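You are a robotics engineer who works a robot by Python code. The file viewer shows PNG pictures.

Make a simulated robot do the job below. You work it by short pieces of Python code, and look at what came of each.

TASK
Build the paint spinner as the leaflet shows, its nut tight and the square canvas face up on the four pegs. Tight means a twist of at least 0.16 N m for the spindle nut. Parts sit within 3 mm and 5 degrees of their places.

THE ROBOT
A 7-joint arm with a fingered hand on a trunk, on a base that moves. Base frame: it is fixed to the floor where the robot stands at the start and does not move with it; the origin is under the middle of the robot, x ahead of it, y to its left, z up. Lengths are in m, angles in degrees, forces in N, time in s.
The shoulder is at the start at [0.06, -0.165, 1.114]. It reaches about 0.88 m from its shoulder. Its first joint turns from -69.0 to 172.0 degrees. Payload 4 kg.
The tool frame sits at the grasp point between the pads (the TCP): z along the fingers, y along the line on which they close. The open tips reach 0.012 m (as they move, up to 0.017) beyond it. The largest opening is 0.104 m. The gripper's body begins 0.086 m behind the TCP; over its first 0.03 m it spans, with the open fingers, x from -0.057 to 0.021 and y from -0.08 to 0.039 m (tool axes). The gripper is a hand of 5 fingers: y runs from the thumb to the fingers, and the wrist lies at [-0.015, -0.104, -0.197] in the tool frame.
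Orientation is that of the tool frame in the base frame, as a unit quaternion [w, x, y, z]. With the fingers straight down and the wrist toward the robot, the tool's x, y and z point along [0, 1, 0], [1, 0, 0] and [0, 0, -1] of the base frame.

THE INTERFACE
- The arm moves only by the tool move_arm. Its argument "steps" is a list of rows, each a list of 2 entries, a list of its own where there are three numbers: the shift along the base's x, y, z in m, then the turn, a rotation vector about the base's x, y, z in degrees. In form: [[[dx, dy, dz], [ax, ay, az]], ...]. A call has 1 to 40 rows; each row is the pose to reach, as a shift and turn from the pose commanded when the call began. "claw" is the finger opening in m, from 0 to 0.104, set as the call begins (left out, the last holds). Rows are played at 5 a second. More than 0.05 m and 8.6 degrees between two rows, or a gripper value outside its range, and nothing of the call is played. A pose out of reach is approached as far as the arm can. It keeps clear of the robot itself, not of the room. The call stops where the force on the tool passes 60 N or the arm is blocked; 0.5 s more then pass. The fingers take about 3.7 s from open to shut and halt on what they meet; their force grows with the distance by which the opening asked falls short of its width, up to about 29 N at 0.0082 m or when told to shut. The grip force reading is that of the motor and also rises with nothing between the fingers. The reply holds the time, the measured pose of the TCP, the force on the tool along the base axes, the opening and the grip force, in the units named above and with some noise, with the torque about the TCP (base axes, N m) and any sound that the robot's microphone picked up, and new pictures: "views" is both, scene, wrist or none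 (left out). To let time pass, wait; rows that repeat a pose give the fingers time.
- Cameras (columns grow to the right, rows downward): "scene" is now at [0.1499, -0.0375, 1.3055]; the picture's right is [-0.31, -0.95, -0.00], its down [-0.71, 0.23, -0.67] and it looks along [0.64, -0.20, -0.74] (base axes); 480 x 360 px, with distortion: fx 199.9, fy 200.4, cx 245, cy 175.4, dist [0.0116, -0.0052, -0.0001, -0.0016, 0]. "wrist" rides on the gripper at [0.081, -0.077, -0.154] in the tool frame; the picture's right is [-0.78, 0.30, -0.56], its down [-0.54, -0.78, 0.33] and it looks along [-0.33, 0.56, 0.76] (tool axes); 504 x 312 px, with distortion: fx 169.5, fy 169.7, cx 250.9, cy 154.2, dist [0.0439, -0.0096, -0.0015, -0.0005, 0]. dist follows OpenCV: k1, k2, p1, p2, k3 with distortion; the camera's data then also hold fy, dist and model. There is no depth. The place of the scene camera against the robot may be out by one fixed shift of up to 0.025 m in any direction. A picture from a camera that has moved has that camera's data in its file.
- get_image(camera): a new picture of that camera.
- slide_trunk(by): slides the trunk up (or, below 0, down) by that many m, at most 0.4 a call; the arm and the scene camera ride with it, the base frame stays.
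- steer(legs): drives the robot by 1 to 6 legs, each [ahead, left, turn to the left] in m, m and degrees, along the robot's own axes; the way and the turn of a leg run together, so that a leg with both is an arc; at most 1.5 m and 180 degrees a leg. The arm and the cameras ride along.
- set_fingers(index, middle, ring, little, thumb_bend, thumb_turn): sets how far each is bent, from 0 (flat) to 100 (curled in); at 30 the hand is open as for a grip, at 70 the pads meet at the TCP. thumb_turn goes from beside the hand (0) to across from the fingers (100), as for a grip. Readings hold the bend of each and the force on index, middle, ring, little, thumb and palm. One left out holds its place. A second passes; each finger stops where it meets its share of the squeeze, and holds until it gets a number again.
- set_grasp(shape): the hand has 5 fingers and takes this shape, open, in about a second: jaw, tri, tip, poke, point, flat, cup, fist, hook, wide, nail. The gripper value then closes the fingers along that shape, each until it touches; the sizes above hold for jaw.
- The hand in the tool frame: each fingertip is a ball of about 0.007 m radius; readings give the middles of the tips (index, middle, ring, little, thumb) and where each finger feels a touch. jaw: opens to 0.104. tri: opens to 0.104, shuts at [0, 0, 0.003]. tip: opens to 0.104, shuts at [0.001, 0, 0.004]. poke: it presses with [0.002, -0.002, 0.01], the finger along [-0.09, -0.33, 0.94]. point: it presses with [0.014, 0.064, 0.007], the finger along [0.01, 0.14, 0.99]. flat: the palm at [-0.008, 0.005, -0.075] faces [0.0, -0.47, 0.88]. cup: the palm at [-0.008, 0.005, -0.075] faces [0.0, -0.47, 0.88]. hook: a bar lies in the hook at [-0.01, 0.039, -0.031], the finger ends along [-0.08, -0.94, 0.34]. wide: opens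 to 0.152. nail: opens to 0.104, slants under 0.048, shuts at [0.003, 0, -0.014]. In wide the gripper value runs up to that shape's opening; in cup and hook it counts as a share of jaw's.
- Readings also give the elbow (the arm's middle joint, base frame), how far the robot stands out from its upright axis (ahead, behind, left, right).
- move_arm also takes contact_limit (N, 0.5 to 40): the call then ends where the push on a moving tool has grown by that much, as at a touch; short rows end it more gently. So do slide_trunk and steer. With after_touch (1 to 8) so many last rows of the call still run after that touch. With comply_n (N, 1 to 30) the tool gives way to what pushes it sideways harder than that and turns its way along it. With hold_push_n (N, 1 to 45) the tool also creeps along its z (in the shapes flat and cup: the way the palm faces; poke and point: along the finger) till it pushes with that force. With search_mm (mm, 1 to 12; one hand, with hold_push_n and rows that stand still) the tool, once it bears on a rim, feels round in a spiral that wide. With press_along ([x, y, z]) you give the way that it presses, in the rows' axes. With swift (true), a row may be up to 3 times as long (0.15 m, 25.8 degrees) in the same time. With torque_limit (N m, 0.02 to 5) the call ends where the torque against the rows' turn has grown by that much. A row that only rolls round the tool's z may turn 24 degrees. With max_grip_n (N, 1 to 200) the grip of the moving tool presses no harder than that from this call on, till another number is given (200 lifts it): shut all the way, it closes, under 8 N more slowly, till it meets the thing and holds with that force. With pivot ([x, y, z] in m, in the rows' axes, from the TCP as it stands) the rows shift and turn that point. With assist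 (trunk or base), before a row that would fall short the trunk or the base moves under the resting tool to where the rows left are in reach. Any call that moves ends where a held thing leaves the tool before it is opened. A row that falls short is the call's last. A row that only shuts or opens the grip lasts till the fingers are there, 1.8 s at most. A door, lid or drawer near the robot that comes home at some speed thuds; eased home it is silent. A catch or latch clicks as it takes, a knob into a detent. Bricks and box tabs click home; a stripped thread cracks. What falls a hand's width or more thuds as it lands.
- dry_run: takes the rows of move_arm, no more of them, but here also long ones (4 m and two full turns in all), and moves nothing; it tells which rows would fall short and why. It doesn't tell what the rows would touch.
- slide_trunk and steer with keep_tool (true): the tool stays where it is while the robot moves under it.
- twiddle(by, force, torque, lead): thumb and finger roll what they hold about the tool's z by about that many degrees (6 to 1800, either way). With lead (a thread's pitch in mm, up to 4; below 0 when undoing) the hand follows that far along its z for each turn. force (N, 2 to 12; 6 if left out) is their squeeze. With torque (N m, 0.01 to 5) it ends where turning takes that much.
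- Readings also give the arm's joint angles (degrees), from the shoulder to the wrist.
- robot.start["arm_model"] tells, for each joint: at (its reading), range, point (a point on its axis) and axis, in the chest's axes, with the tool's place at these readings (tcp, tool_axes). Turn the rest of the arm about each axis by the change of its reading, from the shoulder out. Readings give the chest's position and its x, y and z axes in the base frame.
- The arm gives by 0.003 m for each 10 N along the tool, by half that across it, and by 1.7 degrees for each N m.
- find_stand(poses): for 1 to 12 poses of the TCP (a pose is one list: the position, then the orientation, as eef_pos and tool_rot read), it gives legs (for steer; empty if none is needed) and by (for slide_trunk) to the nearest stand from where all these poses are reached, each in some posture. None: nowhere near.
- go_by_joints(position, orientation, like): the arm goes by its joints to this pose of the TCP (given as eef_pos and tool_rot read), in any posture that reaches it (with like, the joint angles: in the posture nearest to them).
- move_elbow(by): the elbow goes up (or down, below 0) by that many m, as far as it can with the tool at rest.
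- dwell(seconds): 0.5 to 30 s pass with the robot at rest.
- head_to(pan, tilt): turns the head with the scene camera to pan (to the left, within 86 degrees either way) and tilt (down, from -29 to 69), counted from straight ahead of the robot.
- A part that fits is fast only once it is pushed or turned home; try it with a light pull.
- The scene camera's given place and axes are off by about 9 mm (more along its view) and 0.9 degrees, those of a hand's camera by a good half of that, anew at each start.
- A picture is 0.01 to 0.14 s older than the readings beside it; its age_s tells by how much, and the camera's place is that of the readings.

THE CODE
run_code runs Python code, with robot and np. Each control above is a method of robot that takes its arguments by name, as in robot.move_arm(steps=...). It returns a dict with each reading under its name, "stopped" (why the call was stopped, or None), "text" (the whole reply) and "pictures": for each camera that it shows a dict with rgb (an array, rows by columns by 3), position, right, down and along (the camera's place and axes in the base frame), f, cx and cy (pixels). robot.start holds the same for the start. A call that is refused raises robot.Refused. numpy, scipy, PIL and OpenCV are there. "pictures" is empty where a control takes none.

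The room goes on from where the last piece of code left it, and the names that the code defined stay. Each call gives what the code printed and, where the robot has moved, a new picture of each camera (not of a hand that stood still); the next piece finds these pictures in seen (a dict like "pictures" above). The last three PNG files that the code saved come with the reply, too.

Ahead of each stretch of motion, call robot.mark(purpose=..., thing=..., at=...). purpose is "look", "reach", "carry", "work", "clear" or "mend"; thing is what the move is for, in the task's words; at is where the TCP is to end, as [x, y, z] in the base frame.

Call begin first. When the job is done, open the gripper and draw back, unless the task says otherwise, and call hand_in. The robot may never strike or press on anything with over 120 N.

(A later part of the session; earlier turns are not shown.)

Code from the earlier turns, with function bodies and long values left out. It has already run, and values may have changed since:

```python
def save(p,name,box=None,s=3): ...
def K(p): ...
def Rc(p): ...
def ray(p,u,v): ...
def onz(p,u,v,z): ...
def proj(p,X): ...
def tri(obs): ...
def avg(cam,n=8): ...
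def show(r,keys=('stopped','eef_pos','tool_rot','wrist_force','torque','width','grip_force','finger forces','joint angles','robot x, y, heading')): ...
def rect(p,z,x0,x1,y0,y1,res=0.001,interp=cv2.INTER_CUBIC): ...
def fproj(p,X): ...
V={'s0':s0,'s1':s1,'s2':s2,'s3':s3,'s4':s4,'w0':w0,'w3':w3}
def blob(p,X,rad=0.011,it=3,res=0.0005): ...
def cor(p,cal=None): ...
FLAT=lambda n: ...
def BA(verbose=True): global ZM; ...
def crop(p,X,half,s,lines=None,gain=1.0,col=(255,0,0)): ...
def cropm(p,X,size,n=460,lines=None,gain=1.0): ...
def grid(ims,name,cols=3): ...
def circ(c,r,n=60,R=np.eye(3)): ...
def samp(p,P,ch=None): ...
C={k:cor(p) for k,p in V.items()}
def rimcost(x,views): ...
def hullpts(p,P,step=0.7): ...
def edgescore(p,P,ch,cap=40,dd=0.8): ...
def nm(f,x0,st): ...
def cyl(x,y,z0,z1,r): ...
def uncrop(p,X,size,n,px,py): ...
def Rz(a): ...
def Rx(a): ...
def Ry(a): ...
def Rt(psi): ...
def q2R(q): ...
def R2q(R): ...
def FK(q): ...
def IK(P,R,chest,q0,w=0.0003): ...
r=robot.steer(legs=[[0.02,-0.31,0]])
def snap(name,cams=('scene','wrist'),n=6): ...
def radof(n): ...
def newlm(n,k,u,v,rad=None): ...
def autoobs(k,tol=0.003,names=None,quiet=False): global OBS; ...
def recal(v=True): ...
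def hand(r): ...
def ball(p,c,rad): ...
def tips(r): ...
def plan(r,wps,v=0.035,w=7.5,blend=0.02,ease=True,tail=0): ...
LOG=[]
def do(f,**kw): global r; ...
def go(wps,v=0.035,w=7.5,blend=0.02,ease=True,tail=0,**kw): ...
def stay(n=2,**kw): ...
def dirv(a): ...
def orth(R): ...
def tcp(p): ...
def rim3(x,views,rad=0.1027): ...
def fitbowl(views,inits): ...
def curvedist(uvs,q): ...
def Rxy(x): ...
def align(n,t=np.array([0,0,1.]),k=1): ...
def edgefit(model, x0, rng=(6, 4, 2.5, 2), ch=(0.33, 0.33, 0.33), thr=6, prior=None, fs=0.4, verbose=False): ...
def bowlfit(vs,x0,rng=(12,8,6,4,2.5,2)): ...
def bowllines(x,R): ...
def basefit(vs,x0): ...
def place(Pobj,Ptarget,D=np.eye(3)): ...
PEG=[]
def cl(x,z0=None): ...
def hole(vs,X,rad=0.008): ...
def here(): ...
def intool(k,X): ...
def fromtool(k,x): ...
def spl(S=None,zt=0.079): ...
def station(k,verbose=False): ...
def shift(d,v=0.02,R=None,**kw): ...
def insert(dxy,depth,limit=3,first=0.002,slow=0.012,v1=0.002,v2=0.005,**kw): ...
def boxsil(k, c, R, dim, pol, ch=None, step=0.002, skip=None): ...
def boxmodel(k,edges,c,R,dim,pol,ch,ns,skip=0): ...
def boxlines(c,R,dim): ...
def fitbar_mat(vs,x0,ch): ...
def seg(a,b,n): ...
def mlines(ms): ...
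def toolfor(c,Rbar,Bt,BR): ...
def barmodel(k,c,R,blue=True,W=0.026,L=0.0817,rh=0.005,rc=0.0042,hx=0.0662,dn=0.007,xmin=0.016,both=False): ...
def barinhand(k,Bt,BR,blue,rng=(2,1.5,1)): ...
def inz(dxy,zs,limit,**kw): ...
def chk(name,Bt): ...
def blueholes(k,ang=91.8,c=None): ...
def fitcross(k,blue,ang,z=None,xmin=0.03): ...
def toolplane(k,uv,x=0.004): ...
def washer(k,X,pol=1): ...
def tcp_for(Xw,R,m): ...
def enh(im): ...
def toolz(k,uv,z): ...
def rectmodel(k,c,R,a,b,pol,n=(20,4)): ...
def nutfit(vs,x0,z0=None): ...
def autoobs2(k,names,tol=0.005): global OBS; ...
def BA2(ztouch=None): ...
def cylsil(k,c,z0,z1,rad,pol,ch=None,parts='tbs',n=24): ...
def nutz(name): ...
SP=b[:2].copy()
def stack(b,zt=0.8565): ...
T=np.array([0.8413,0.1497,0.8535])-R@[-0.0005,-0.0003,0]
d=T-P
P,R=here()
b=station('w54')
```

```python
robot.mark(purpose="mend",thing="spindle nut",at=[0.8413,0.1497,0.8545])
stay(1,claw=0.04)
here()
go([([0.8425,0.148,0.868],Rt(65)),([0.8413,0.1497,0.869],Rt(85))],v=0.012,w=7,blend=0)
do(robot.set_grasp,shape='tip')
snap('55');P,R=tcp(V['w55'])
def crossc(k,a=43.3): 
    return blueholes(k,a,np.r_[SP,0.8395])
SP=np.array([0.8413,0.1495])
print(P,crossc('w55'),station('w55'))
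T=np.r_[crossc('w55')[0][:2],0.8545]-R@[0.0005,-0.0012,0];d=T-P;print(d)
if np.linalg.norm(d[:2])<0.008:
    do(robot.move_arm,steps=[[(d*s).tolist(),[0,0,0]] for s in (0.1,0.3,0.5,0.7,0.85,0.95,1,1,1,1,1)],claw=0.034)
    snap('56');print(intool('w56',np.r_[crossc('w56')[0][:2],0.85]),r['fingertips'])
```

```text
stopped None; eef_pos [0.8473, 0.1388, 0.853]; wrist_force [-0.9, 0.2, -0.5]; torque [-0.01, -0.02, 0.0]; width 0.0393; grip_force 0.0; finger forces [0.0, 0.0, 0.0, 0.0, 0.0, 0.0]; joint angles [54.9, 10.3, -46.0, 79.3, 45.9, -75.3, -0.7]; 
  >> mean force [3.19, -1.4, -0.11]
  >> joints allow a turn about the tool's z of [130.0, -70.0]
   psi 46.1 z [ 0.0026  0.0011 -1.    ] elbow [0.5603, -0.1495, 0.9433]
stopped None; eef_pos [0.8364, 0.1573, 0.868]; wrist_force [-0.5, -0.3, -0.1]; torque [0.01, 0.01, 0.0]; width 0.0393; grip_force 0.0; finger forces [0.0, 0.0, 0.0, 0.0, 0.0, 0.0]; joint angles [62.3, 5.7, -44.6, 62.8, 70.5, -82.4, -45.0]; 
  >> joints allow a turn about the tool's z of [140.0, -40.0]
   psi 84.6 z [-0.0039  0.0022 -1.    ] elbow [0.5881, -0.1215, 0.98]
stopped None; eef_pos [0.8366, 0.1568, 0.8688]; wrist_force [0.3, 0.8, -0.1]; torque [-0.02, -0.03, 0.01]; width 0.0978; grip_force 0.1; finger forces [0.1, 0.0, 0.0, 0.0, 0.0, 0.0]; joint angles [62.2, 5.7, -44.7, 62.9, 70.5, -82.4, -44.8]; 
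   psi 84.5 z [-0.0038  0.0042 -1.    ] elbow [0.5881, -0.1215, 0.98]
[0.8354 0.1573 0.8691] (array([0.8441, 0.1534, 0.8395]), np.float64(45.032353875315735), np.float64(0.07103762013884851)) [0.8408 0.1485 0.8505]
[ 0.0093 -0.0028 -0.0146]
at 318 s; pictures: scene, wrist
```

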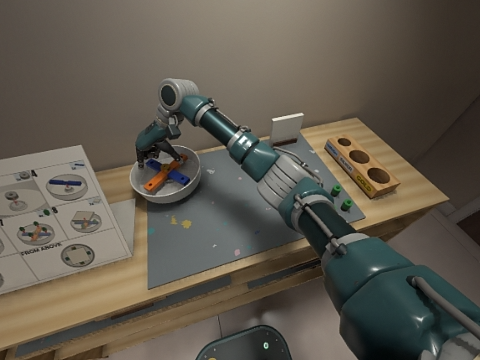

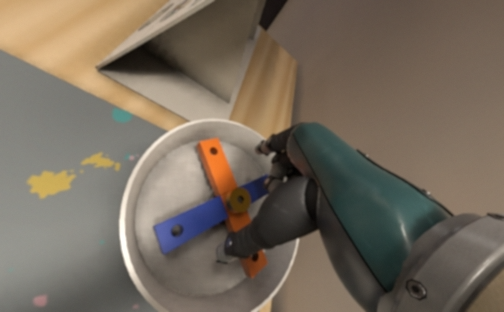

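```python
def axis(k): return station(k)[:2]+[0.0009,0.0005]
T=np.r_[axis('w55'),0.8545]-R@[0.0005,-0.0012,0];d=T-P;print(d)
do(robot.move_arm,steps=[[(d*[min(1,s*1.5),min(1,s*1.5),s]).tolist(),[0,0,0]] for s in (0.1,0.3,0.5,0.7,0.85,0.95,1,1,1,1,1)],claw=0.034)
snap('56');print(intool('w56',np.r_[axis('w56'),0.85]),r['fingertips'],crossc('w56'),axis('w56'))
grid([cropm(C[k],[SP[0],SP[1],0.85],0.1,690,None,1.3) for k in('s56','w56')],'a.png',2)
```

```text
[ 0.0068 -0.0072 -0.0146]
stopped None; eef_pos [0.842, 0.1505, 0.8542]; wrist_force [-0.2, 0.2, -0.1]; torque [-0.05, -0.02, -0.02]; width 0.0328; grip_force 0.0; finger forces [0.0, 0.0, 0.1, 0.0, 0.0, 0.0]; joint angles [61.6, 5.8, -44.6, 60.6, 70.5, -81.4, -47.4]; 
  >> mean force [-0.07, 0.1, -0.19]
  >> joints allow a turn about the tool's z of [150.0, -30.0]
   psi 84.7 z [-0.0018  0.0041 -1.    ] elbow [0.5846, -0.1236, 0.9742]
[ 0.0001 -0.0013  0.0048] [[0.0001, 0.0241, 0.0032], [-0.0094, -0.0048, -0.047], [-0.0252, -0.0069, -0.0545], [-0.0371, -0.0085, -0.0629], [0.0005, -0.0249, 0.0028]] (array([0.8369, 0.1527, 0.8395]), np.float64(48.84762404345366), np.float64(0.06545380896785499)) [0.8422 0.149 ]
at 321 s; pictures: scene, wrist, a.png
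```

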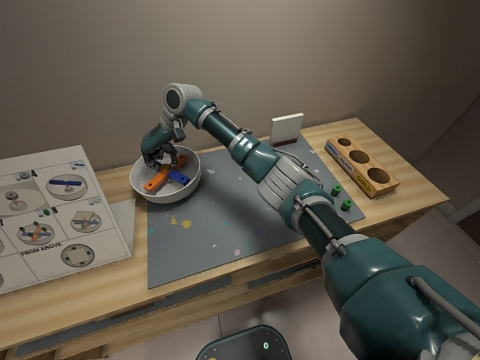

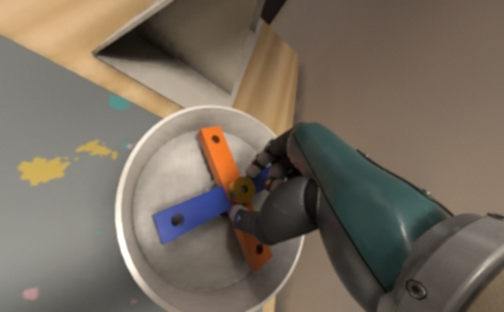

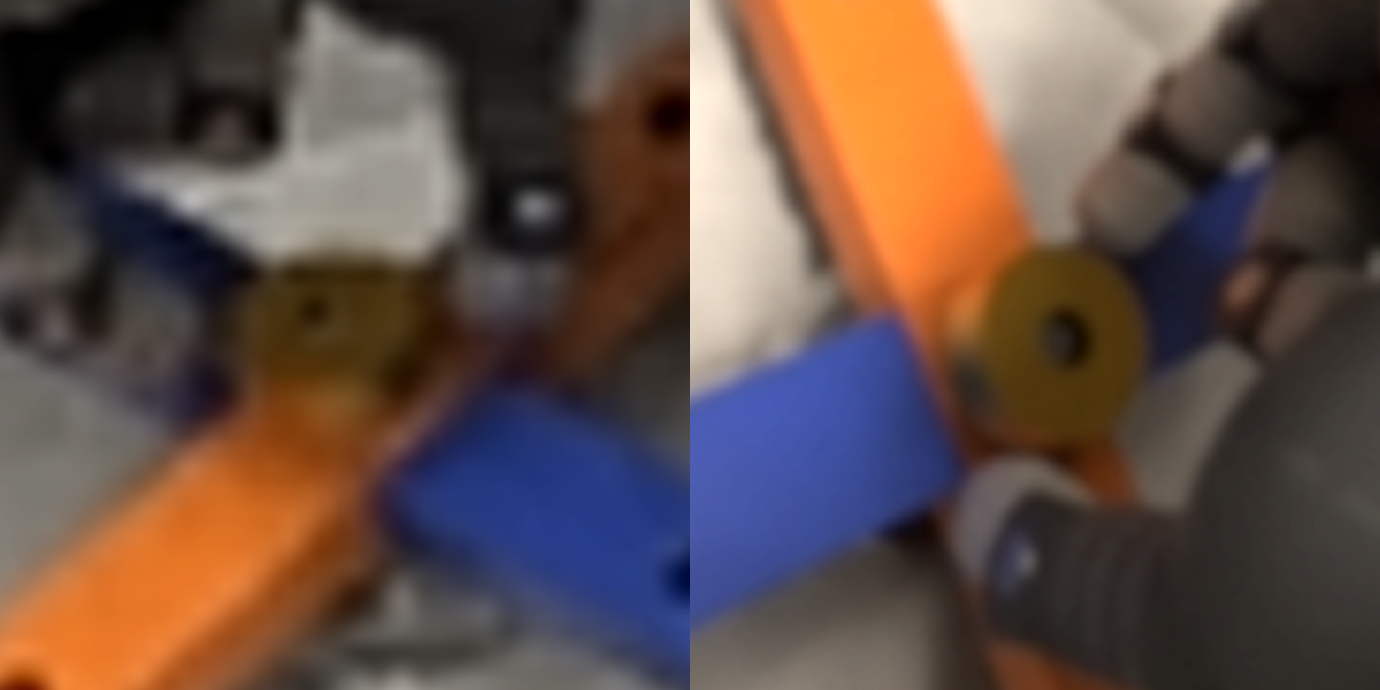

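```python
robot.mark(purpose="work",thing="spindle nut",at=r['eef_pos'])
def nuttorque():
    t=r.get('touch');P,R=hand(r)
    if not t or t[0] is None or t[4] is None: return None
    c=(np.array(t[0])+np.array(t[4]))/2;F=np.array(r.get('mean force',r['wrist_force']))
    tz=r['torque'][2]-np.cross(R@c,F)[2];print('   centre',c,'F tool',R.T@F,'tau',round(tz,3),r['fingertips'][0],r['fingertips'][4]);return tz
stay(2,claw=0.0,max_grip_n=26);nuttorque()
P,R=hand(r)
do(robot.move_arm,steps=[[[0,0,0],[0,0,-float(a)]] for a in np.arange(2,24.1,2)],torque_limit=0.23,pivot=(R@[0.0003,-0.0005,0]).tolist());nuttorque()
snap('57');print(blueholes('s57',133,np.r_[SP,0.8395]))
grid([cropm(C[k],[SP[0],SP[1],0.85],0.1,690,None,1.3) for k in('s57','w57')],'a.png',2)
```

```text
stopped None; eef_pos [0.8422, 0.1506, 0.8537]; wrist_force [1.1, 1.6, 0.2]; torque [-0.01, 0.0, 0.01]; width 0.0182; grip_force 26.1; finger forces [24.4, 0.0, 0.0, 0.0, 23.8, 0.0]; joint angles [61.6, 5.8, -44.6, 60.6, 70.5, -81.4, -47.4]; 
  >> mean force [0.19, 0.09, 0.02]
  >> touch [[-0.0004, 0.0134, 0.0037], None, None, None, [0.0008, -0.013, 0.0025]]
  >> joints allow a turn about the tool's z of [150.0, -30.0]
   psi 84.7 z [-0.0018  0.0041 -1.    ] elbow [0.5821, -0.1266, 0.9747]
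   centre [0.0002 0.0002 0.0031] F tool [-0.1809  0.1072 -0.02  ] tau 0.01 [0.0002, 0.0168, 0.0046] [0.0004, -0.0165, 0.0033]
stopped None; eef_pos [0.8429, 0.1493, 0.8535]; wrist_force [1.7, -1.2, 0.3]; torque [0.01, -0.03, 0.01]; width 0.0184; grip_force 25.4; finger forces [23.2, 0.0, 0.0, 0.1, 24.5, 0.0]; joint angles [56.5, 9.2, -45.4, 74.8, 55.7, -75.5, -17.6]; 
  >> touch [[-0.0005, 0.0134, 0.0048], None, None, None, [0.0014, -0.0134, 0.0031]]
  >> joints allow a turn about the tool's z of [130.0, -60.0]
   psi 60.8 z [ 0.0029  0.0034 -1.    ] elbow [0.5676, -0.1424, 0.9492]
   centre [0.0004 0.     0.0039] F tool [-2.0696 -0.2174 -0.299 ] tau 0.01 [0.0002, 0.0168, 0.0046] [0.0008, -0.0167, 0.003]
(array([0.8415, 0.1503, 0.8395]), np.float64(133.0957221418591), np.float64(0.06582873136857119))
at 325 s; pictures: scene, wrist, a.png
```

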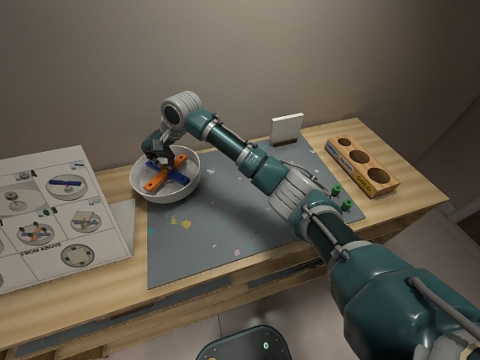

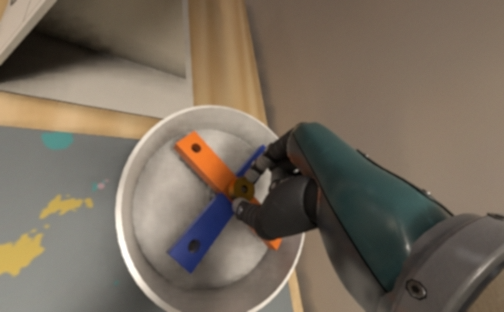

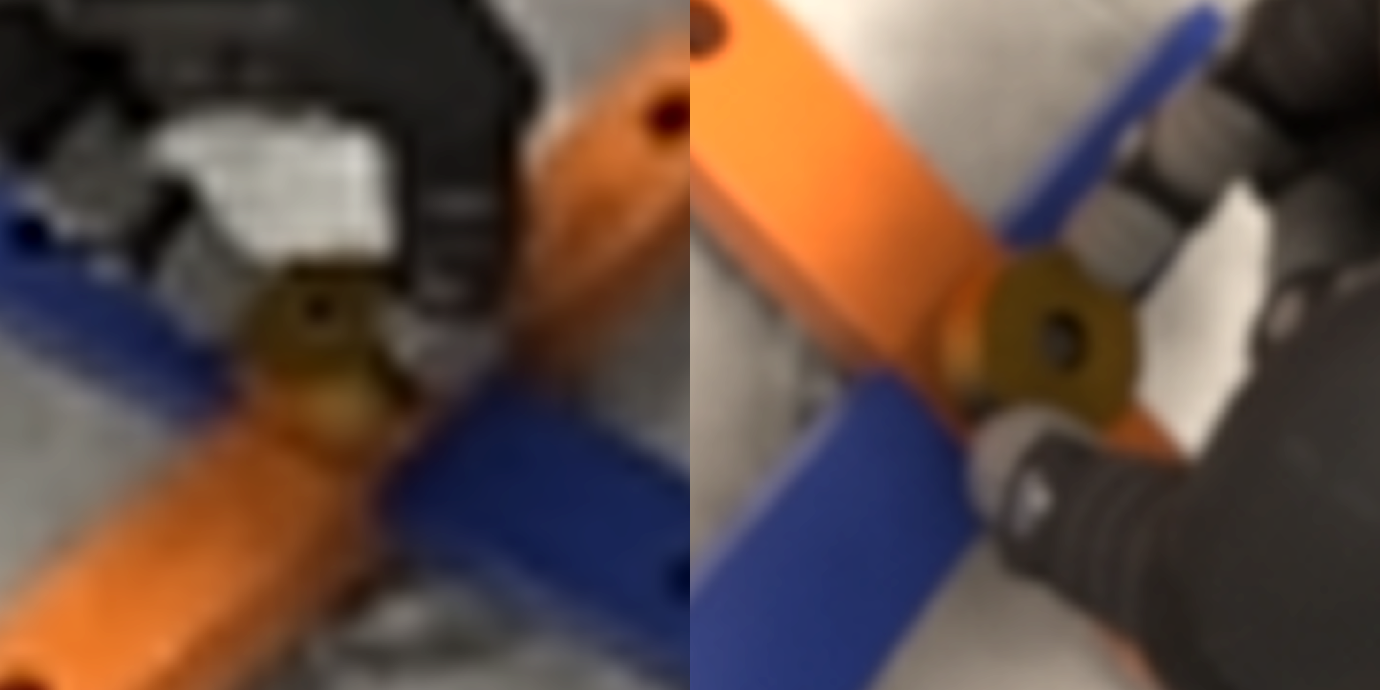

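```python
def turn(total,step,limit,comp=(0,0)):
    P,R=hand(r);A=np.arange(step,total+0.01,step)
    do(robot.move_arm,steps=[[[comp[0]*min(1,a/10),comp[1]*min(1,a/10),-0.00125*a/360],[0,0,-float(a)]] for a in A],torque_limit=limit,pivot=(R@[0.0003,0,0]).tolist());return nuttorque()
turn(51,3,0.22,(0.0003,-0.0002))
snap('58');print(blueholes('s58',133,np.r_[SP,0.8395]),station('w58'))
grid([cropm(C[k],[SP[0],SP[1],0.85],0.2,690,None,1.3) for k in('s58','w58')],'a.png',2)
```

```text
stopped None; eef_pos [0.8429, 0.145, 0.8539]; wrist_force [-3.2, -11.4, 0.4]; torque [-0.02, -0.01, 0.12]; width 0.0164; grip_force 26.2; finger forces [20.1, 0.0, 0.0, 0.0, 26.9, 0.1]; joint angles [52.4, 4.8, -48.7, 84.6, 18.7, -87.1, 39.2]; 
  >> touch [[0.0021, 0.0098, 0.003], None, None, None, [0.0024, -0.0129, 0.0032]]
  >> joints allow a turn about the tool's z of [70.0, -110.0]
   psi 9.7 z [ 0.0043 -0.0011 -1.    ] elbow [0.5552, -0.1181, 0.9272]
   centre [ 0.0022 -0.0016  0.0031] F tool [-10.7025  -5.065   -0.4019] tau 0.092 [0.0001, 0.0132, 0.0031] [-0.0008, -0.0169, 0.0028]
(array([0.8409, 0.1525, 0.8395]), np.float64(134.0095617878676), np.float64(0.06370648095462163)) [0.8389 0.1494 0.8511]
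at 329 s; pictures: scene, wrist, a.png
```

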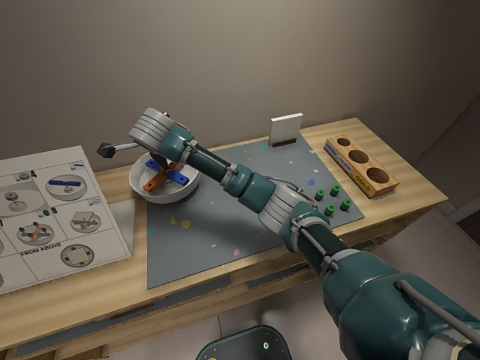

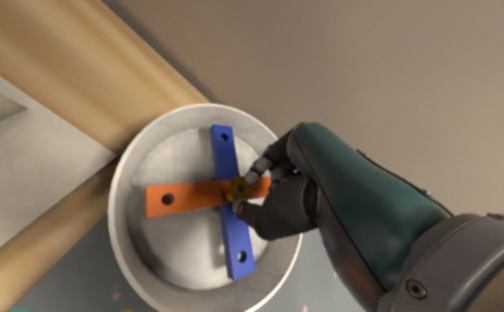

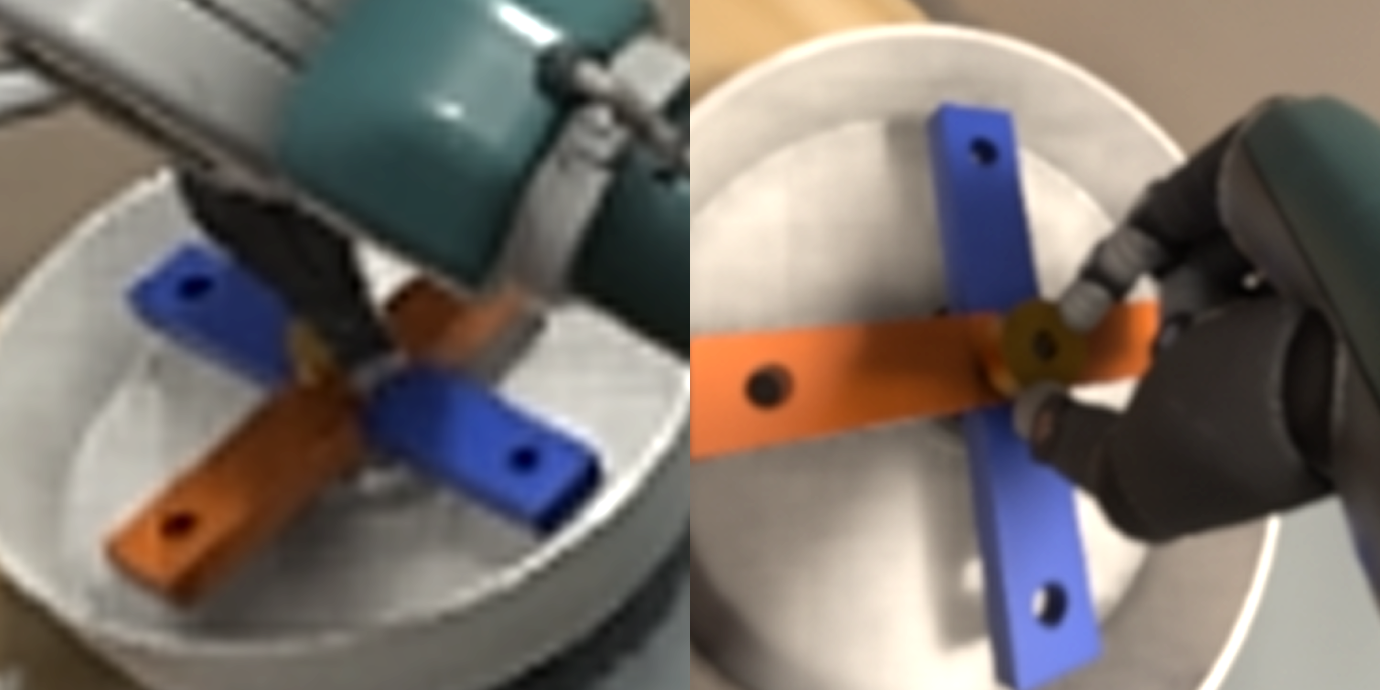

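```python
stay(1,claw=0.04)
do(robot.move_arm,steps=[[[0,0,0.001*a/65],[0,0,float(a)]] for a in (3,8,15,22,29,36,43,50,57,62,65,65,65)])
snap('59');k='w59';print(intool(k,np.r_[axis(k),0.85]),axis(k),blueholes(k,133,np.r_[SP,0.8395]))
def nuttop(k,c0):
    b=station(k)
    x=edgefit(lambda x:[(k,circ([x[0],x[1],b[2]+0.006],x[2],60),np.array([[x[0],x[1],b[2]+0.006]]),0)],[c0[0],c0[1],0.013],(3,2,1.5),thr=3,verbose=True)
    X=np.r_[x[:2],b[2]+0.006];o=C[k]['position'];d=(X-o)/(X-o)[2];e=b[:2]-X[:2];t=e@d[:2]/(d[:2]@d[:2])
    print(k,'top over rim',round(0.006+t,4),'side err',e-t*d[:2],'r',x[2]);return X
for k in('w48','w49','w51','w52','w55','w56','w59'): nuttop(k,station(k)[:2]+(0.003 if k<'w50' else 0.001)*np.array([1,0.3]))
```

```text
stopped None; eef_pos [0.844, 0.1439, 0.8537]; wrist_force [-0.2, -0.2, -0.5]; torque [-0.01, -0.01, 0.0]; width 0.0411; grip_force 0.1; finger forces [0.0, 0.0, 0.0, 0.0, 0.0, 0.0]; joint angles [52.3, 5.4, -48.4, 85.1, 19.3, -86.9, 38.7]; 
  >> mean force [-0.85, -1.51, 0.17]
  >> joints allow a turn about the tool's z of [80.0, -110.0]
   psi 10.1 z [ 0.0028  0.0002 -1.    ] elbow [0.5557, -0.1184, 0.9291]
stopped None; eef_pos [0.8426, 0.1502, 0.856]; wrist_force [-0.2, -0.2, 0.1]; torque [0.01, 0.03, 0.0]; width 0.0411; grip_force 0.1; finger forces [0.1, 0.1, 0.1, 0.1, 0.1, 0.1]; joint angles [59.6, 7.7, -45.0, 66.9, 65.7, -78.2, -35.4]; 
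  >> mean force [0.06, 0.1, 0.21]
  >> joints allow a turn about the tool's z of [140.0, -40.0]
   psi 75.1 z [-0.0015  0.0042 -1.    ] elbow [0.5787, -0.1345, 0.9678]
[ 0.0001 -0.0011  0.0064] [0.843  0.1493] (array([0.8415, 0.1519, 0.8395]), np.float64(133.16270846645455), np.float64(0.06394278149757773))
n 55 inl 41 med 0.29
w48 top over rim 0.0008 side err [-0.0004  0.0007] r 0.014176559211496435
n 40 inl 20 med 0.64
w49 top over rim 0.0076 side err [ 0.0026 -0.0043] r 0.008115457213958609
n 50 inl 44 med 0.21
w51 top over rim 0.008 side err [-0.  0.] r 0.014181134098143658
n 51 inl 41 med 0.17
w52 top over rim 0.0081 side err [-0.0001  0.0001] r 0.014091788379158232
n 55 inl 37 med 0.25
w55 top over rim 0.0086 side err [ 0.0001 -0.0002] r 0.01435283010322509
n 50 inl 37 med 0.21
w56 top over rim 0.0084 side err [-0.0001  0.0001] r 0.01424430591459355
n 55 inl 30 med 0.5
w59 top over rim 0.0085 side err [-0.0002  0.0003] r 0.01467311805677728
at 335 s; pictures: scene, wrist
```

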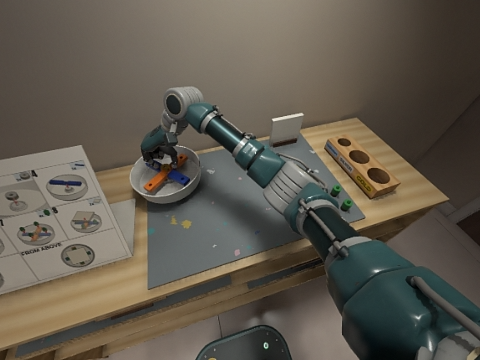

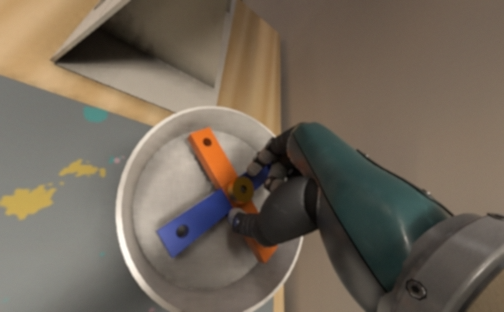

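```python
do(robot.twiddle,by=540,force=7,torque=0.06,lead=0.8)
snap('60');k='w60';print(r['time_s'],intool(k,np.r_[axis(k),0.85]),axis(k),blueholes('s60',133,np.r_[SP,0.8395]))
X=nuttop(k,axis(k))
grid([cropm(C[k],[SP[0],SP[1],0.85],0.08,460,None,1.3) for k in('w59','s60','w60')],'a.png',3)
```

```text
stopped the twist at the wrist rose to the torque asked for; eef_pos [0.8424, 0.1499, 0.8557]; wrist_force [-1.1, 0.7, -0.2]; torque [0.03, 0.03, 0.01]; width 0.0295; grip_force 0.1; finger forces [0.1, 0.0, 0.0, 0.1, 0.0, 0.0]; joint angles [59.6, 7.7, -45.0, 66.9, 65.6, -78.2, -35.3]; 
  >> mean force [-0.02, 0.51, 0.19]
  >> fingers rolled 33.0
  >> strokes 1
   psi 74.9 z [-0.0015  0.0042 -1.    ] elbow [0.5787, -0.1345, 0.9678]
340.4 [-0.     -0.0008  0.0061] [0.8431 0.1494] (array([0.8412, 0.1505, 0.8395]), np.float64(132.90754648225143), np.float64(0.06559703227289847))
n 52 inl 28 med 0.4
w60 top over rim 0.0083 side err [-0.      0.0001] r 0.014269295083432214
at 340 s; pictures: scene, wrist, a.png
```

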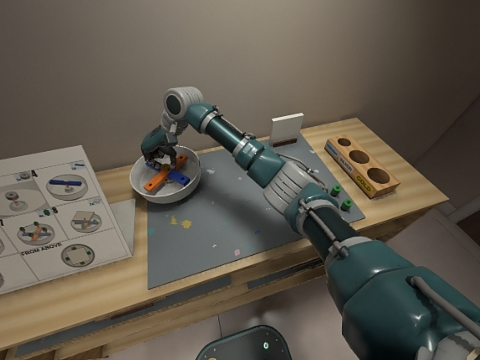

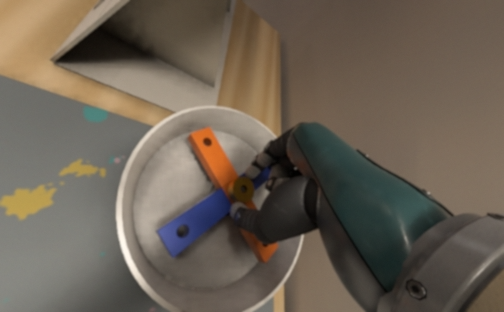

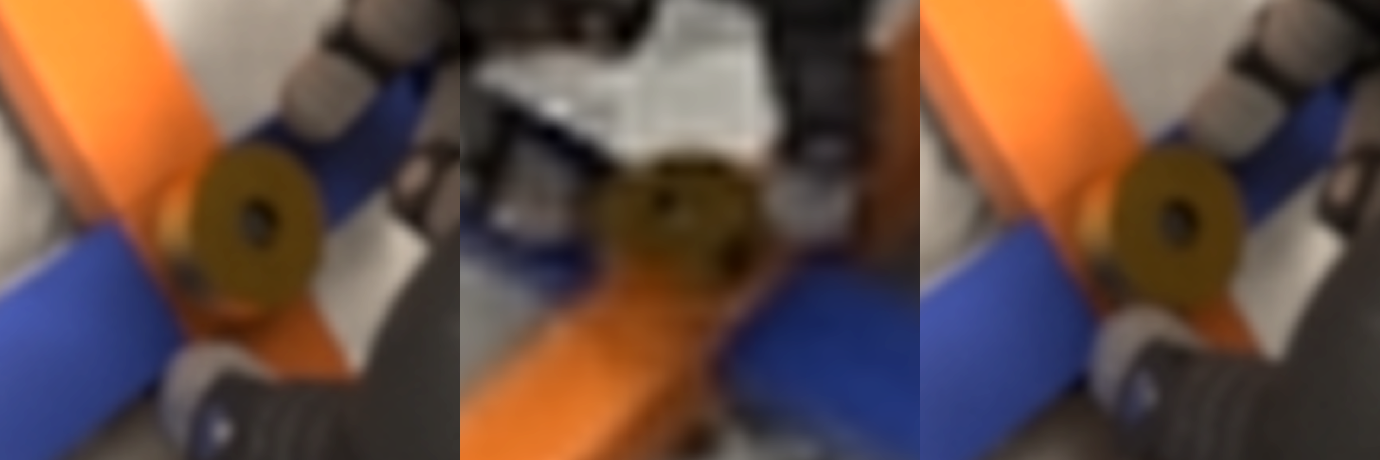

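```python
do(robot.move_arm,steps=[[[0,0,-0.0012],[0,0,0]]]*4,claw=0.0,max_grip_n=18);nuttorque()
turn(16,2,0.22)
```

```text
stopped None; eef_pos [0.8439, 0.1487, 0.8551]; wrist_force [1.2, 0.0, 1.3]; torque [0.02, 0.02, -0.02]; width 0.0227; grip_force 17.8; finger forces [16.0, 0.0, 0.0, 0.0, 15.5, 0.1]; joint angles [59.5, 7.8, -45.0, 66.9, 65.6, -78.2, -35.4]; 
  >> mean force [-0.09, 0.39, 0.26]
  >> touch [[0.002, 0.0137, 0.0037], None, None, None, [0.0001, -0.0126, 0.0025]]
  >> joints allow a turn about the tool's z of [140.0, -40.0]
   psi 74.8 z [-0.0034  0.0045 -1.    ] elbow [0.5787, -0.1345, 0.9678]
   centre [0.001  0.0006 0.0031] F tool [ 0.1901  0.3537 -0.2579] tau -0.02 [0.0018, 0.0184, 0.0037] [0.0007, -0.0165, 0.0022]
stopped None; eef_pos [0.8427, 0.1499, 0.8554]; wrist_force [-0.3, 0.2, 0.6]; torque [0.0, 0.05, 0.19]; width 0.0221; grip_force 18.6; finger forces [18.5, 0.0, 0.0, 0.1, 18.1, 0.0]; joint angles [56.6, 9.4, -45.6, 75.0, 55.3, -75.2, -15.9]; 
  >> touch [[0.0024, 0.0135, 0.0037], None, None, None, [-0.0008, -0.0138, 0.004]]
  >> joints allow a turn about the tool's z of [120.0, -60.0]
   psi 59.3 z [-0.0023  0.0068 -1.    ] elbow [0.5657, -0.1437, 0.9496]
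   centre [ 0.0008 -0.0001  0.0039] F tool [ 0.3633  0.0214 -0.5979] tau 0.19 [0.003, 0.0171, 0.0047] [-0.0022, -0.0164, 0.0013]
at 344 s; pictures: scene, wrist
```

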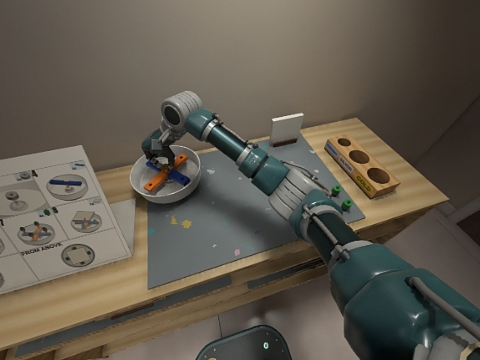

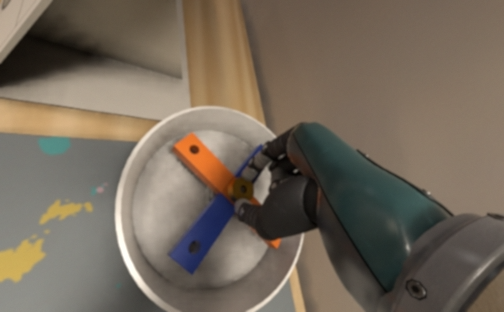

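```python
turn(10,2,0.08)
do(robot.dwell,seconds=0.5);nuttorque()
snap('61');print(blueholes('s61',133,np.r_[SP,0.8395]),station('w61'))
```

```text
stopped stopped in row 4: the torque grew by the amount asked; the commanded pose is now the measured one; eef_pos [0.8435, 0.1492, 0.8564]; wrist_force [1.4, 0.3, 1.6]; torque [0.01, 0.04, 0.27]; width 0.0223; grip_force 17.5; finger forces [20.3, 0.0, 0.0, 0.1, 19.7, 0.1]; joint angles [55.8, 9.6, -45.8, 77.3, 50.9, -75.3, -8.3]; 
  >> touch [[0.0026, 0.0147, 0.0037], None, None, None, [0.0018, -0.0124, 0.0039]]
  >> joints allow a turn about the tool's z of [120.0, -70.0]
  >> stopped in row 4 the torque grew by the amount asked; the commanded pose is now the measured one
   psi 53.2 z [-0.0019  0.007  -1.    ] elbow [0.5667, -0.1421, 0.9462]
   centre [0.0022 0.0011 0.0038] F tool [-0.9316  1.0865 -1.6005] tau 0.273 [0.0038, 0.017, 0.0037] [-0.0001, -0.017, 0.0007]
stopped None; eef_pos [0.8435, 0.1493, 0.8564]; wrist_force [0.2, -0.2, 2.2]; torque [-0.06, 0.05, 0.3]; width 0.0223; grip_force 17.6; finger forces [19.9, 0.0, 0.1, 0.2, 20.0, 0.0]; joint angles [55.8, 9.6, -45.8, 77.3, 50.9, -75.3, -8.3]; 
  >> mean force [0.53, -0.15, 1.35]
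  >> touch [[0.0018, 0.0141, 0.0039], None, None, None, [0.002, -0.0127, 0.0038]]
   psi 53.2 z [-0.0019  0.007  -1.    ] elbow [0.5667, -0.1421, 0.9462]
   centre [0.0019 0.0007 0.0039] F tool [-0.5064  0.2037 -1.352 ] tau 0.301 [0.0038, 0.017, 0.0037] [-0.0001, -0.017, 0.0007]
(array([0.8414, 0.1505, 0.8395]), np.float64(132.9660123752509), np.float64(0.06578824511399309)) [0.8407 0.1488 0.8509]
at 346 s; pictures: scene, wrist
```

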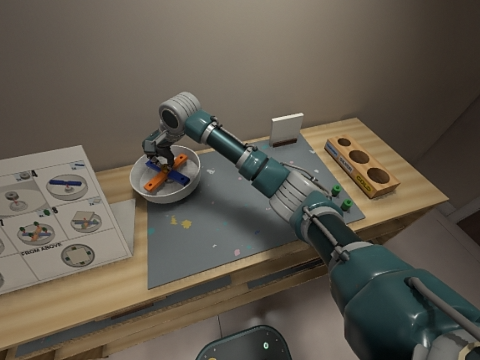

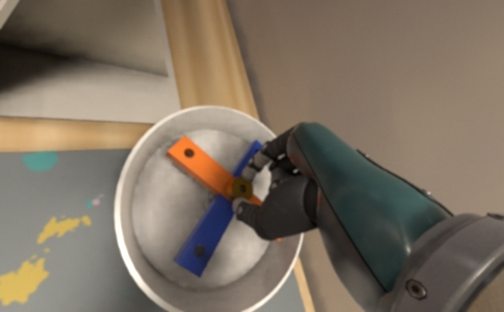

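```python
def pegfit(vs,x0,zfix=None):
    def model(x):
        z=x[2] if zfix is None else zfix
        return [(k,circ([x[0],x[1],z],x[3],48),np.array([[x[0],x[1],z]]),1,(-.3,1,-.3)) for k in vs]
    return edgefit(model,x0,(3,2,1.5),thr=4,verbose=True,prior=(None if zfix is None else lambda x:np.array([(x[2]-zfix)*1e4])))
PEG=[pegfit(['w13','w14','w5','s5','s43'],p) for p in PEG];print(np.array(PEG))
ZP=np.mean([p[2] for p in PEG])
P,R=here()
robot.mark(purpose="clear",thing="spindle nut",at=(P+[0,0,0.035]).tolist())
stay(1,claw=0.045)
go([(P+[0,0,0.02],None),(P+[0,-0.005,0.035],Rt(56))],v=0.015)
do(robot.set_grasp,shape='tri')
snap('62')
RP=Rt(60)
def overpeg(i,name):
    G=np.r_[PEG[i][:2],ZP-0.006]
    robot.mark(purpose="reach",thing="peg",at=G.tolist())
    P,R=here()
    go([([0.77,-0.02,max(P[2],0.895)],RP),(G+[0.005,0.015,0.07],RP),(G+[0,0,0.04],RP)],v=0.035)
    shift([0,0,-0.012],v=0.006,tail=1,claw=0.036) if False else None
    snap(name);k='w'+name
    x=pegfit([k],PEG[i],ZP);print(x,PEG[i],tcp(V[k])[0]);return x
def overpeg(i,name):
    G=np.r_[PEG[i][:2],ZP-0.006]
    robot.mark(purpose="reach",thing="peg",at=G.tolist())
    P,R=here()
    rows=plan(r,[([0.77,-0.02,max(P[2],0.895)],RP),(G+[0.005,0.015,0.075],RP),(G+[0,0,0.045],RP)],v=0.035)
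    rows+=[[(np.array(rows[-1][0])-[0,0,z]).tolist(),rows[-1][1]] for z in (0.008,0.013,0.016,0.016)]
    do(robot.move_arm,steps=rows,claw=0.036)
    snap(name);k='w'+name
    x=pegfit([k],PEG[i],ZP);print(x,PEG[i],tcp(V[k])[0]);return x
xp=overpeg(0,'63')
grid([cropm(C['w62'],[SP[0],SP[1],0.84],0.2,460,None,1.2),cropm(C['s63'],[SP[0],SP[1],0.84],0.24,460,None,1.2),cropm(C['w63'],xp[:3],0.1,460,[circ(xp[:3],xp[3])],1.2)],'a.png',3)
```

```text
n 240 inl 205 med 0.26
n 232 inl 206 med 0.23
n 211 inl 165 med 0.26
n 231 inl 192 med 0.25
[[ 0.6459 -0.2956  0.809   0.0121]
 [ 0.6473 -0.351   0.8093  0.0122]
 [ 0.5906 -0.2971  0.8088  0.0121]
 [ 0.5922 -0.3525  0.8088  0.0122]]
stopped None; eef_pos [0.8429, 0.1496, 0.8564]; wrist_force [0.6, -0.7, 0.4]; torque [0.02, 0.0, 0.01]; width 0.0439; grip_force 0.0; finger forces [0.0, 0.0, 0.0, 0.0, 0.0, 0.0]; joint angles [55.7, 9.6, -45.9, 77.7, 50.5, -75.3, -7.6]; 
  >> mean force [0.18, -0.02, 0.54]
  >> joints allow a turn about the tool's z of [120.0, -70.0]
   psi 52.8 z [-0.0063  0.0063 -1.    ] elbow [0.5667, -0.1421, 0.9462]
stopped None; eef_pos [0.8426, 0.1455, 0.8911]; wrist_force [-0.2, -0.7, 0.5]; torque [0.0, 0.01, 0.0]; width 0.0439; grip_force 0.0; finger forces [0.0, 0.1, 0.0, 0.0, 0.0, 0.0]; joint angles [58.9, 9.8, -44.6, 78.3, 53.8, -79.0, -10.0]; 
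  >> joints allow a turn about the tool's z of [100.0, -70.0]
   psi 55.9 z [ 0.0044  0.0007 -1.    ] elbow [0.5738, -0.1473, 0.9653]
stopped None; eef_pos [0.8426, 0.1457, 0.891]; wrist_force [1.2, -0.5, -0.2]; torque [0.02, -0.02, 0.0]; width 0.0937; grip_force 0.2; finger forces [0.0, 0.0, 0.0, 0.0, 0.1, 0.0]; joint angles [58.9, 9.8, -44.6, 78.3, 53.8, -79.0, -10.0]; 
   psi 55.9 z [ 0.0044  0.0007 -1.    ] elbow [0.5762, -0.1447, 0.9629]
stopped None; eef_pos [0.6472, -0.2958, 0.8289]; wrist_force [-0.8, 0.2, -0.2]; torque [0.02, -0.03, 0.02]; width 0.0332; grip_force 0.2; finger forces [0.0, 0.0, 0.1, 0.0, 0.1, 0.0]; joint angles [-3.5, 67.7, 6.5, 101.6, 97.9, -74.2, -54.7]; 
  >> joints allow a turn about the tool's z of [130.0, -140.0]
   psi 60.1 z [ 0.0019 -0.0005 -1.    ] elbow [0.2876, -0.4179, 0.9989]
n 21 inl 21 med 0.11
[ 0.6446 -0.296   0.809   0.0105] [ 0.6459 -0.2956  0.809   0.0121] [ 0.6456 -0.2973  0.8283]
at 355 s; pictures: scene, wrist, a.png
```

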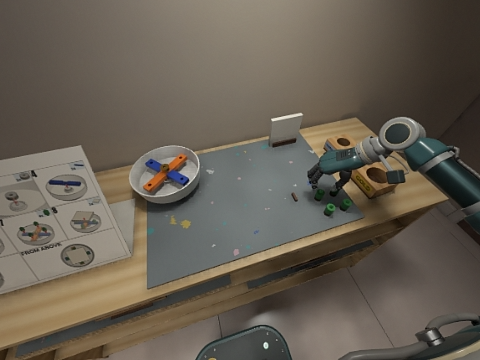

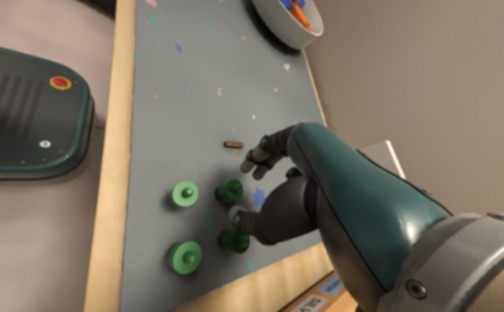

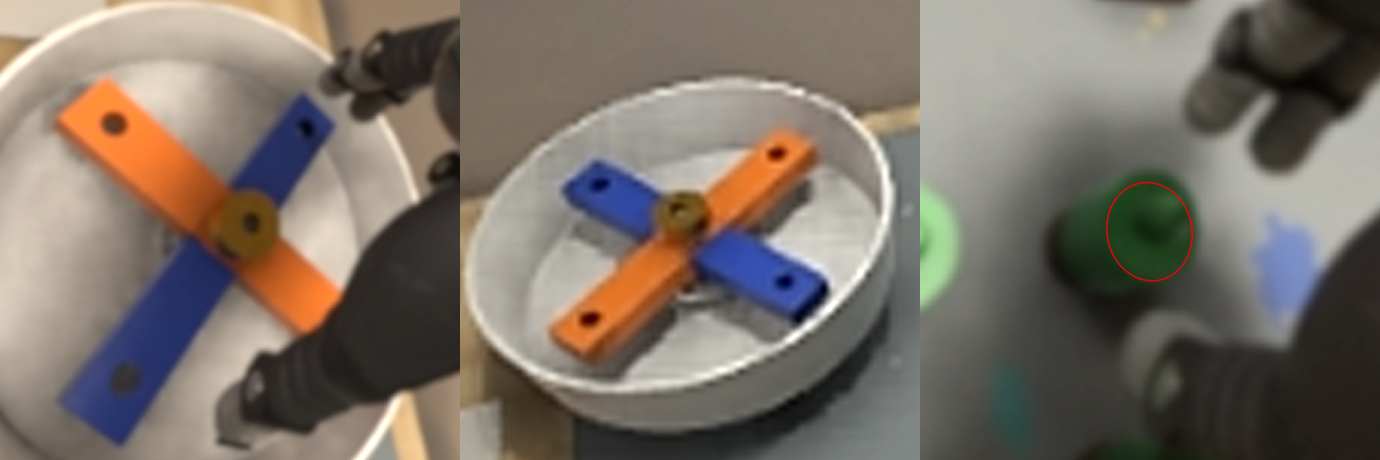

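```python
def tcp2(k): return (tcp(V[k])[0]+np.array(LOG[-1]['eef_pos']))/2
def grippeg(i,kprev,name):
    d=np.r_[PEG[i][:2],ZP-0.0065]-tcp2(kprev);print('d',d)
    do(robot.move_arm,steps=[[(d*[1,1,s]).tolist(),[0,0,0]] for s in (0.2,0.55,0.85,1)])
    stay(2,claw=0.0,max_grip_n=20);print(r['fingertips'])
    snap(name)
    Pt=intool('w'+name,np.r_[PEG[i][:2],ZP]);print('peg in tool',Pt);return Pt
Pt=grippeg(0,'w63','64')
k='w64';X=fromtool(k,Pt)
grid([cropm(C[k],X,0.08,690,[circ(X,0.012)],2.0) for k in ('s64','w64')],'a.png',2)
for k in('w62','s63','s64'):
    b=station(k);print(k,b)
    for a in(43,133,223,313):
        X=blob(C[k],np.r_[0.8415,0.15,0.8395]+0.066*dirv(a),0.009,5,0.00025)[3];print('  ',a,X,X-b)
```

```text
d [-0.0006  0.0009 -0.0261]
stopped None; eef_pos [0.6459, -0.2967, 0.8021]; wrist_force [1.4, 0.0, 0.1]; torque [0.0, -0.01, 0.0]; width 0.0332; grip_force 0.1; finger forces [0.0, 0.0, 0.0, 0.1, 0.0, 0.0]; joint angles [-4.4, 65.7, 5.1, 100.4, 96.1, -72.5, -56.7]; 
  >> joints allow a turn about the tool's z of [130.0, -140.0]
   psi 60.1 z [ 0.0019 -0.0005 -1.    ] elbow [0.284, -0.4117, 0.9845]
stopped None; eef_pos [0.6462, -0.2962, 0.8023]; wrist_force [-0.4, 2.6, -0.8]; torque [0.06, -0.07, -0.01]; width 0.0143; grip_force 19.6; finger forces [12.5, 7.7, 0.0, 0.1, 16.7, 0.1]; joint angles [-4.5, 65.6, 5.1, 100.4, 96.2, -72.5, -56.8]; 
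  >> mean force [0.29, 1.26, 0.23]
  >> touch [[0.008, 0.0116, 0.0044], [-0.0058, 0.011, 0.006], None, None, [0.0001, -0.0103, 0.0022]]
  >> joints allow a turn about the tool's z of [130.0, -140.0]
   psi 60.1 z [ 0.0024  0.0014 -1.    ] elbow [0.284, -0.4117, 0.9845]
[[0.0102, 0.0155, 0.0048], [-0.0099, 0.0141, 0.0048], [-0.0247, -0.007, -0.0621], [-0.0358, -0.0071, -0.0684], [0.0002, -0.0145, 0.0023]]
peg in tool [-0.0012 -0.0014 -0.0043]
w62 [0.8414 0.1488 0.8523]
   43 [0.8921 0.1955 0.8395] [ 0.0507  0.0467 -0.0128]
   133 [0.7975 0.1985 0.8395] [-0.0439  0.0497 -0.0128]
   223 [0.794  0.104  0.8395] [-0.0473 -0.0448 -0.0128]
   313 [0.8838 0.0863 0.8395] [ 0.0424 -0.0625 -0.0128]
s63 [0.8394 0.1491 0.8513]
   43 [0.8899 0.1954 0.8395] [ 0.0505  0.0464 -0.0118]
   133 [0.7965 0.1988 0.8395] [-0.0428  0.0498 -0.0118]
   223 [0.7931 0.1054 0.8395] [-0.0463 -0.0437 -0.0118]
   313 [0.8862 0.1023 0.8395] [ 0.0469 -0.0468 -0.0118]
s64 [0.8394 0.149  0.8511]
   43 [0.8898 0.1955 0.8395] [ 0.0504  0.0464 -0.0116]
   133 [0.7964 0.1987 0.8395] [-0.043   0.0497 -0.0116]
   223 [0.7929 0.1054 0.8395] [-0.0465 -0.0436 -0.0116]
   313 [0.8861 0.102  0.8395] [ 0.0467 -0.0471 -0.0116]
at 358 s; pictures: scene, wrist, a.png
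```

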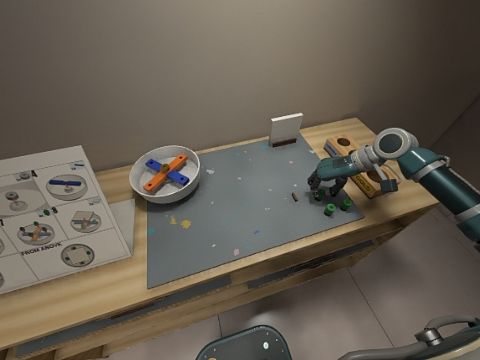

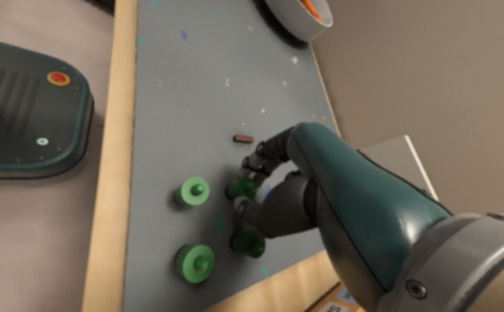

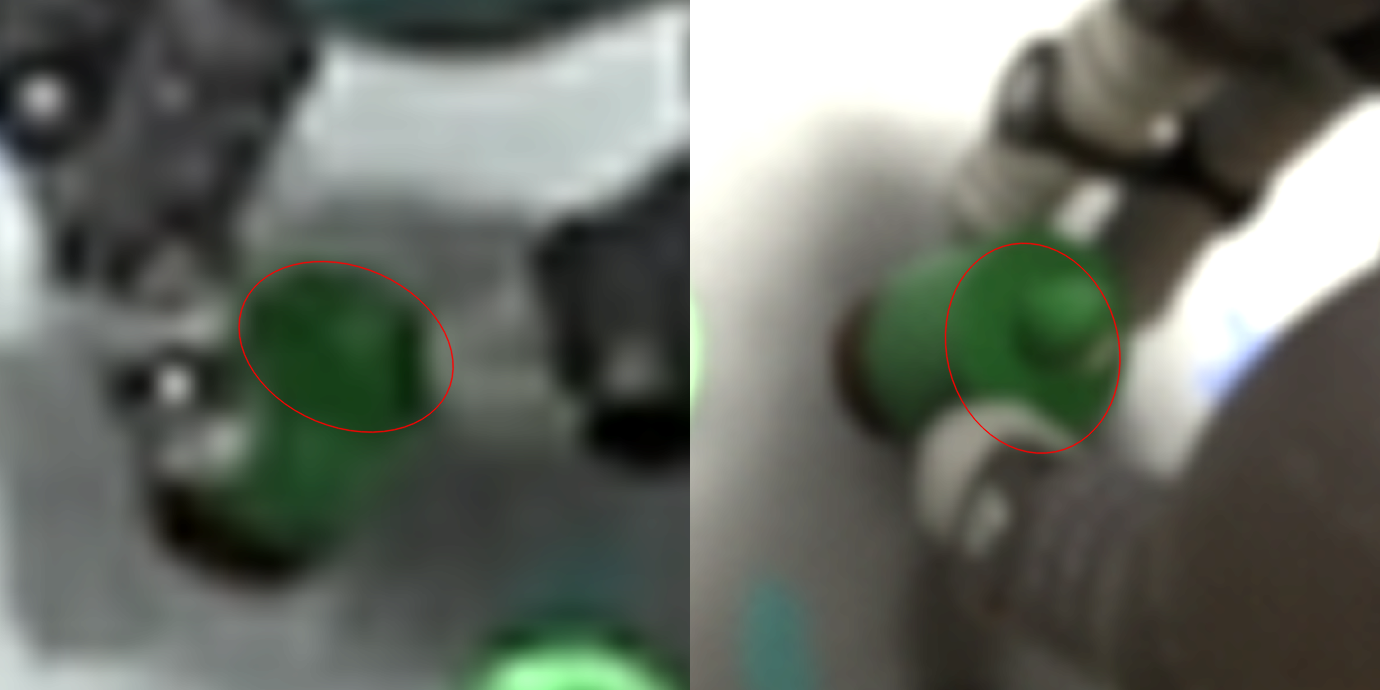

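```python
CC=np.array([0.8413,0.1503,0.8395]);A0=43.0
def HOLE(a): return CC+0.066*dirv(a)
def carrypeg(a,name,R=None):
    R=RP if R is None else R
    T=HOLE(a)+[0,0,0.017]
    robot.mark(purpose="carry",thing="peg",at=T.tolist())
    P,_=hand(r)
    rows=[[[0,0,z],[0,0,0]] for z in (0.003,0.009,0.018)]
    rr=dict(r);rr['eef_pos']=(P+[0,0,0.018]).tolist()
    rows+=[[(np.array(s)+[0,0,0.018]).tolist(),t] for s,t in plan(rr,[(P+[0.005,0.01,0.065],None),([0.76,-0.04,0.92],R),(T+[-0.005,-0.012,0.06],R),(T+[0,0,0.04],R)],v=0.035)]
    rows+=[[(np.array(rows[-1][0])-[0,0,z]).tolist(),rows[-1][1]] for z in (0.005,0.009,0.012,0.012)]
    do(robot.move_arm,steps=rows);print(r['fingertips'])
    snap(name,n=10)
carrypeg(43,'65')
X=fromtool('w65',np.array([0,0,0.008]))
grid([cropm(C[k],X-[0,0,0.01],0.09,690,None,1.6) for k in ('s65','w65')],'a.png',2)
```

```text
stopped None; eef_pos [0.8881, 0.1969, 0.8866]; wrist_force [-0.5, 0.4, 0.3]; torque [-0.01, 0.01, 0.03]; width 0.0144; grip_force 19.9; finger forces [19.8, 12.9, 0.0, 0.1, 21.5, 0.0]; joint angles [67.0, -0.5, -47.1, 55.2, 57.6, -72.5, -21.2]; 
  >> touch [[0.001, 0.0112, 0.0042], [-0.0053, 0.0106, 0.005], None, None, [0.0008, -0.0131, 0.0026]]
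  >> joints allow a turn about the tool's z of [110.0, -30.0]
   psi 60.0 z [-0.0005 -0.0019 -1.    ] elbow [0.5977, -0.0871, 1.0043]
[[0.0023, 0.014, 0.0037], [-0.0097, 0.0131, 0.0024], [-0.0243, -0.0041, -0.0661], [-0.0369, -0.0067, -0.0712], [0.0021, -0.0176, 0.0026]]
at 363 s; pictures: scene, wrist, a.png
```

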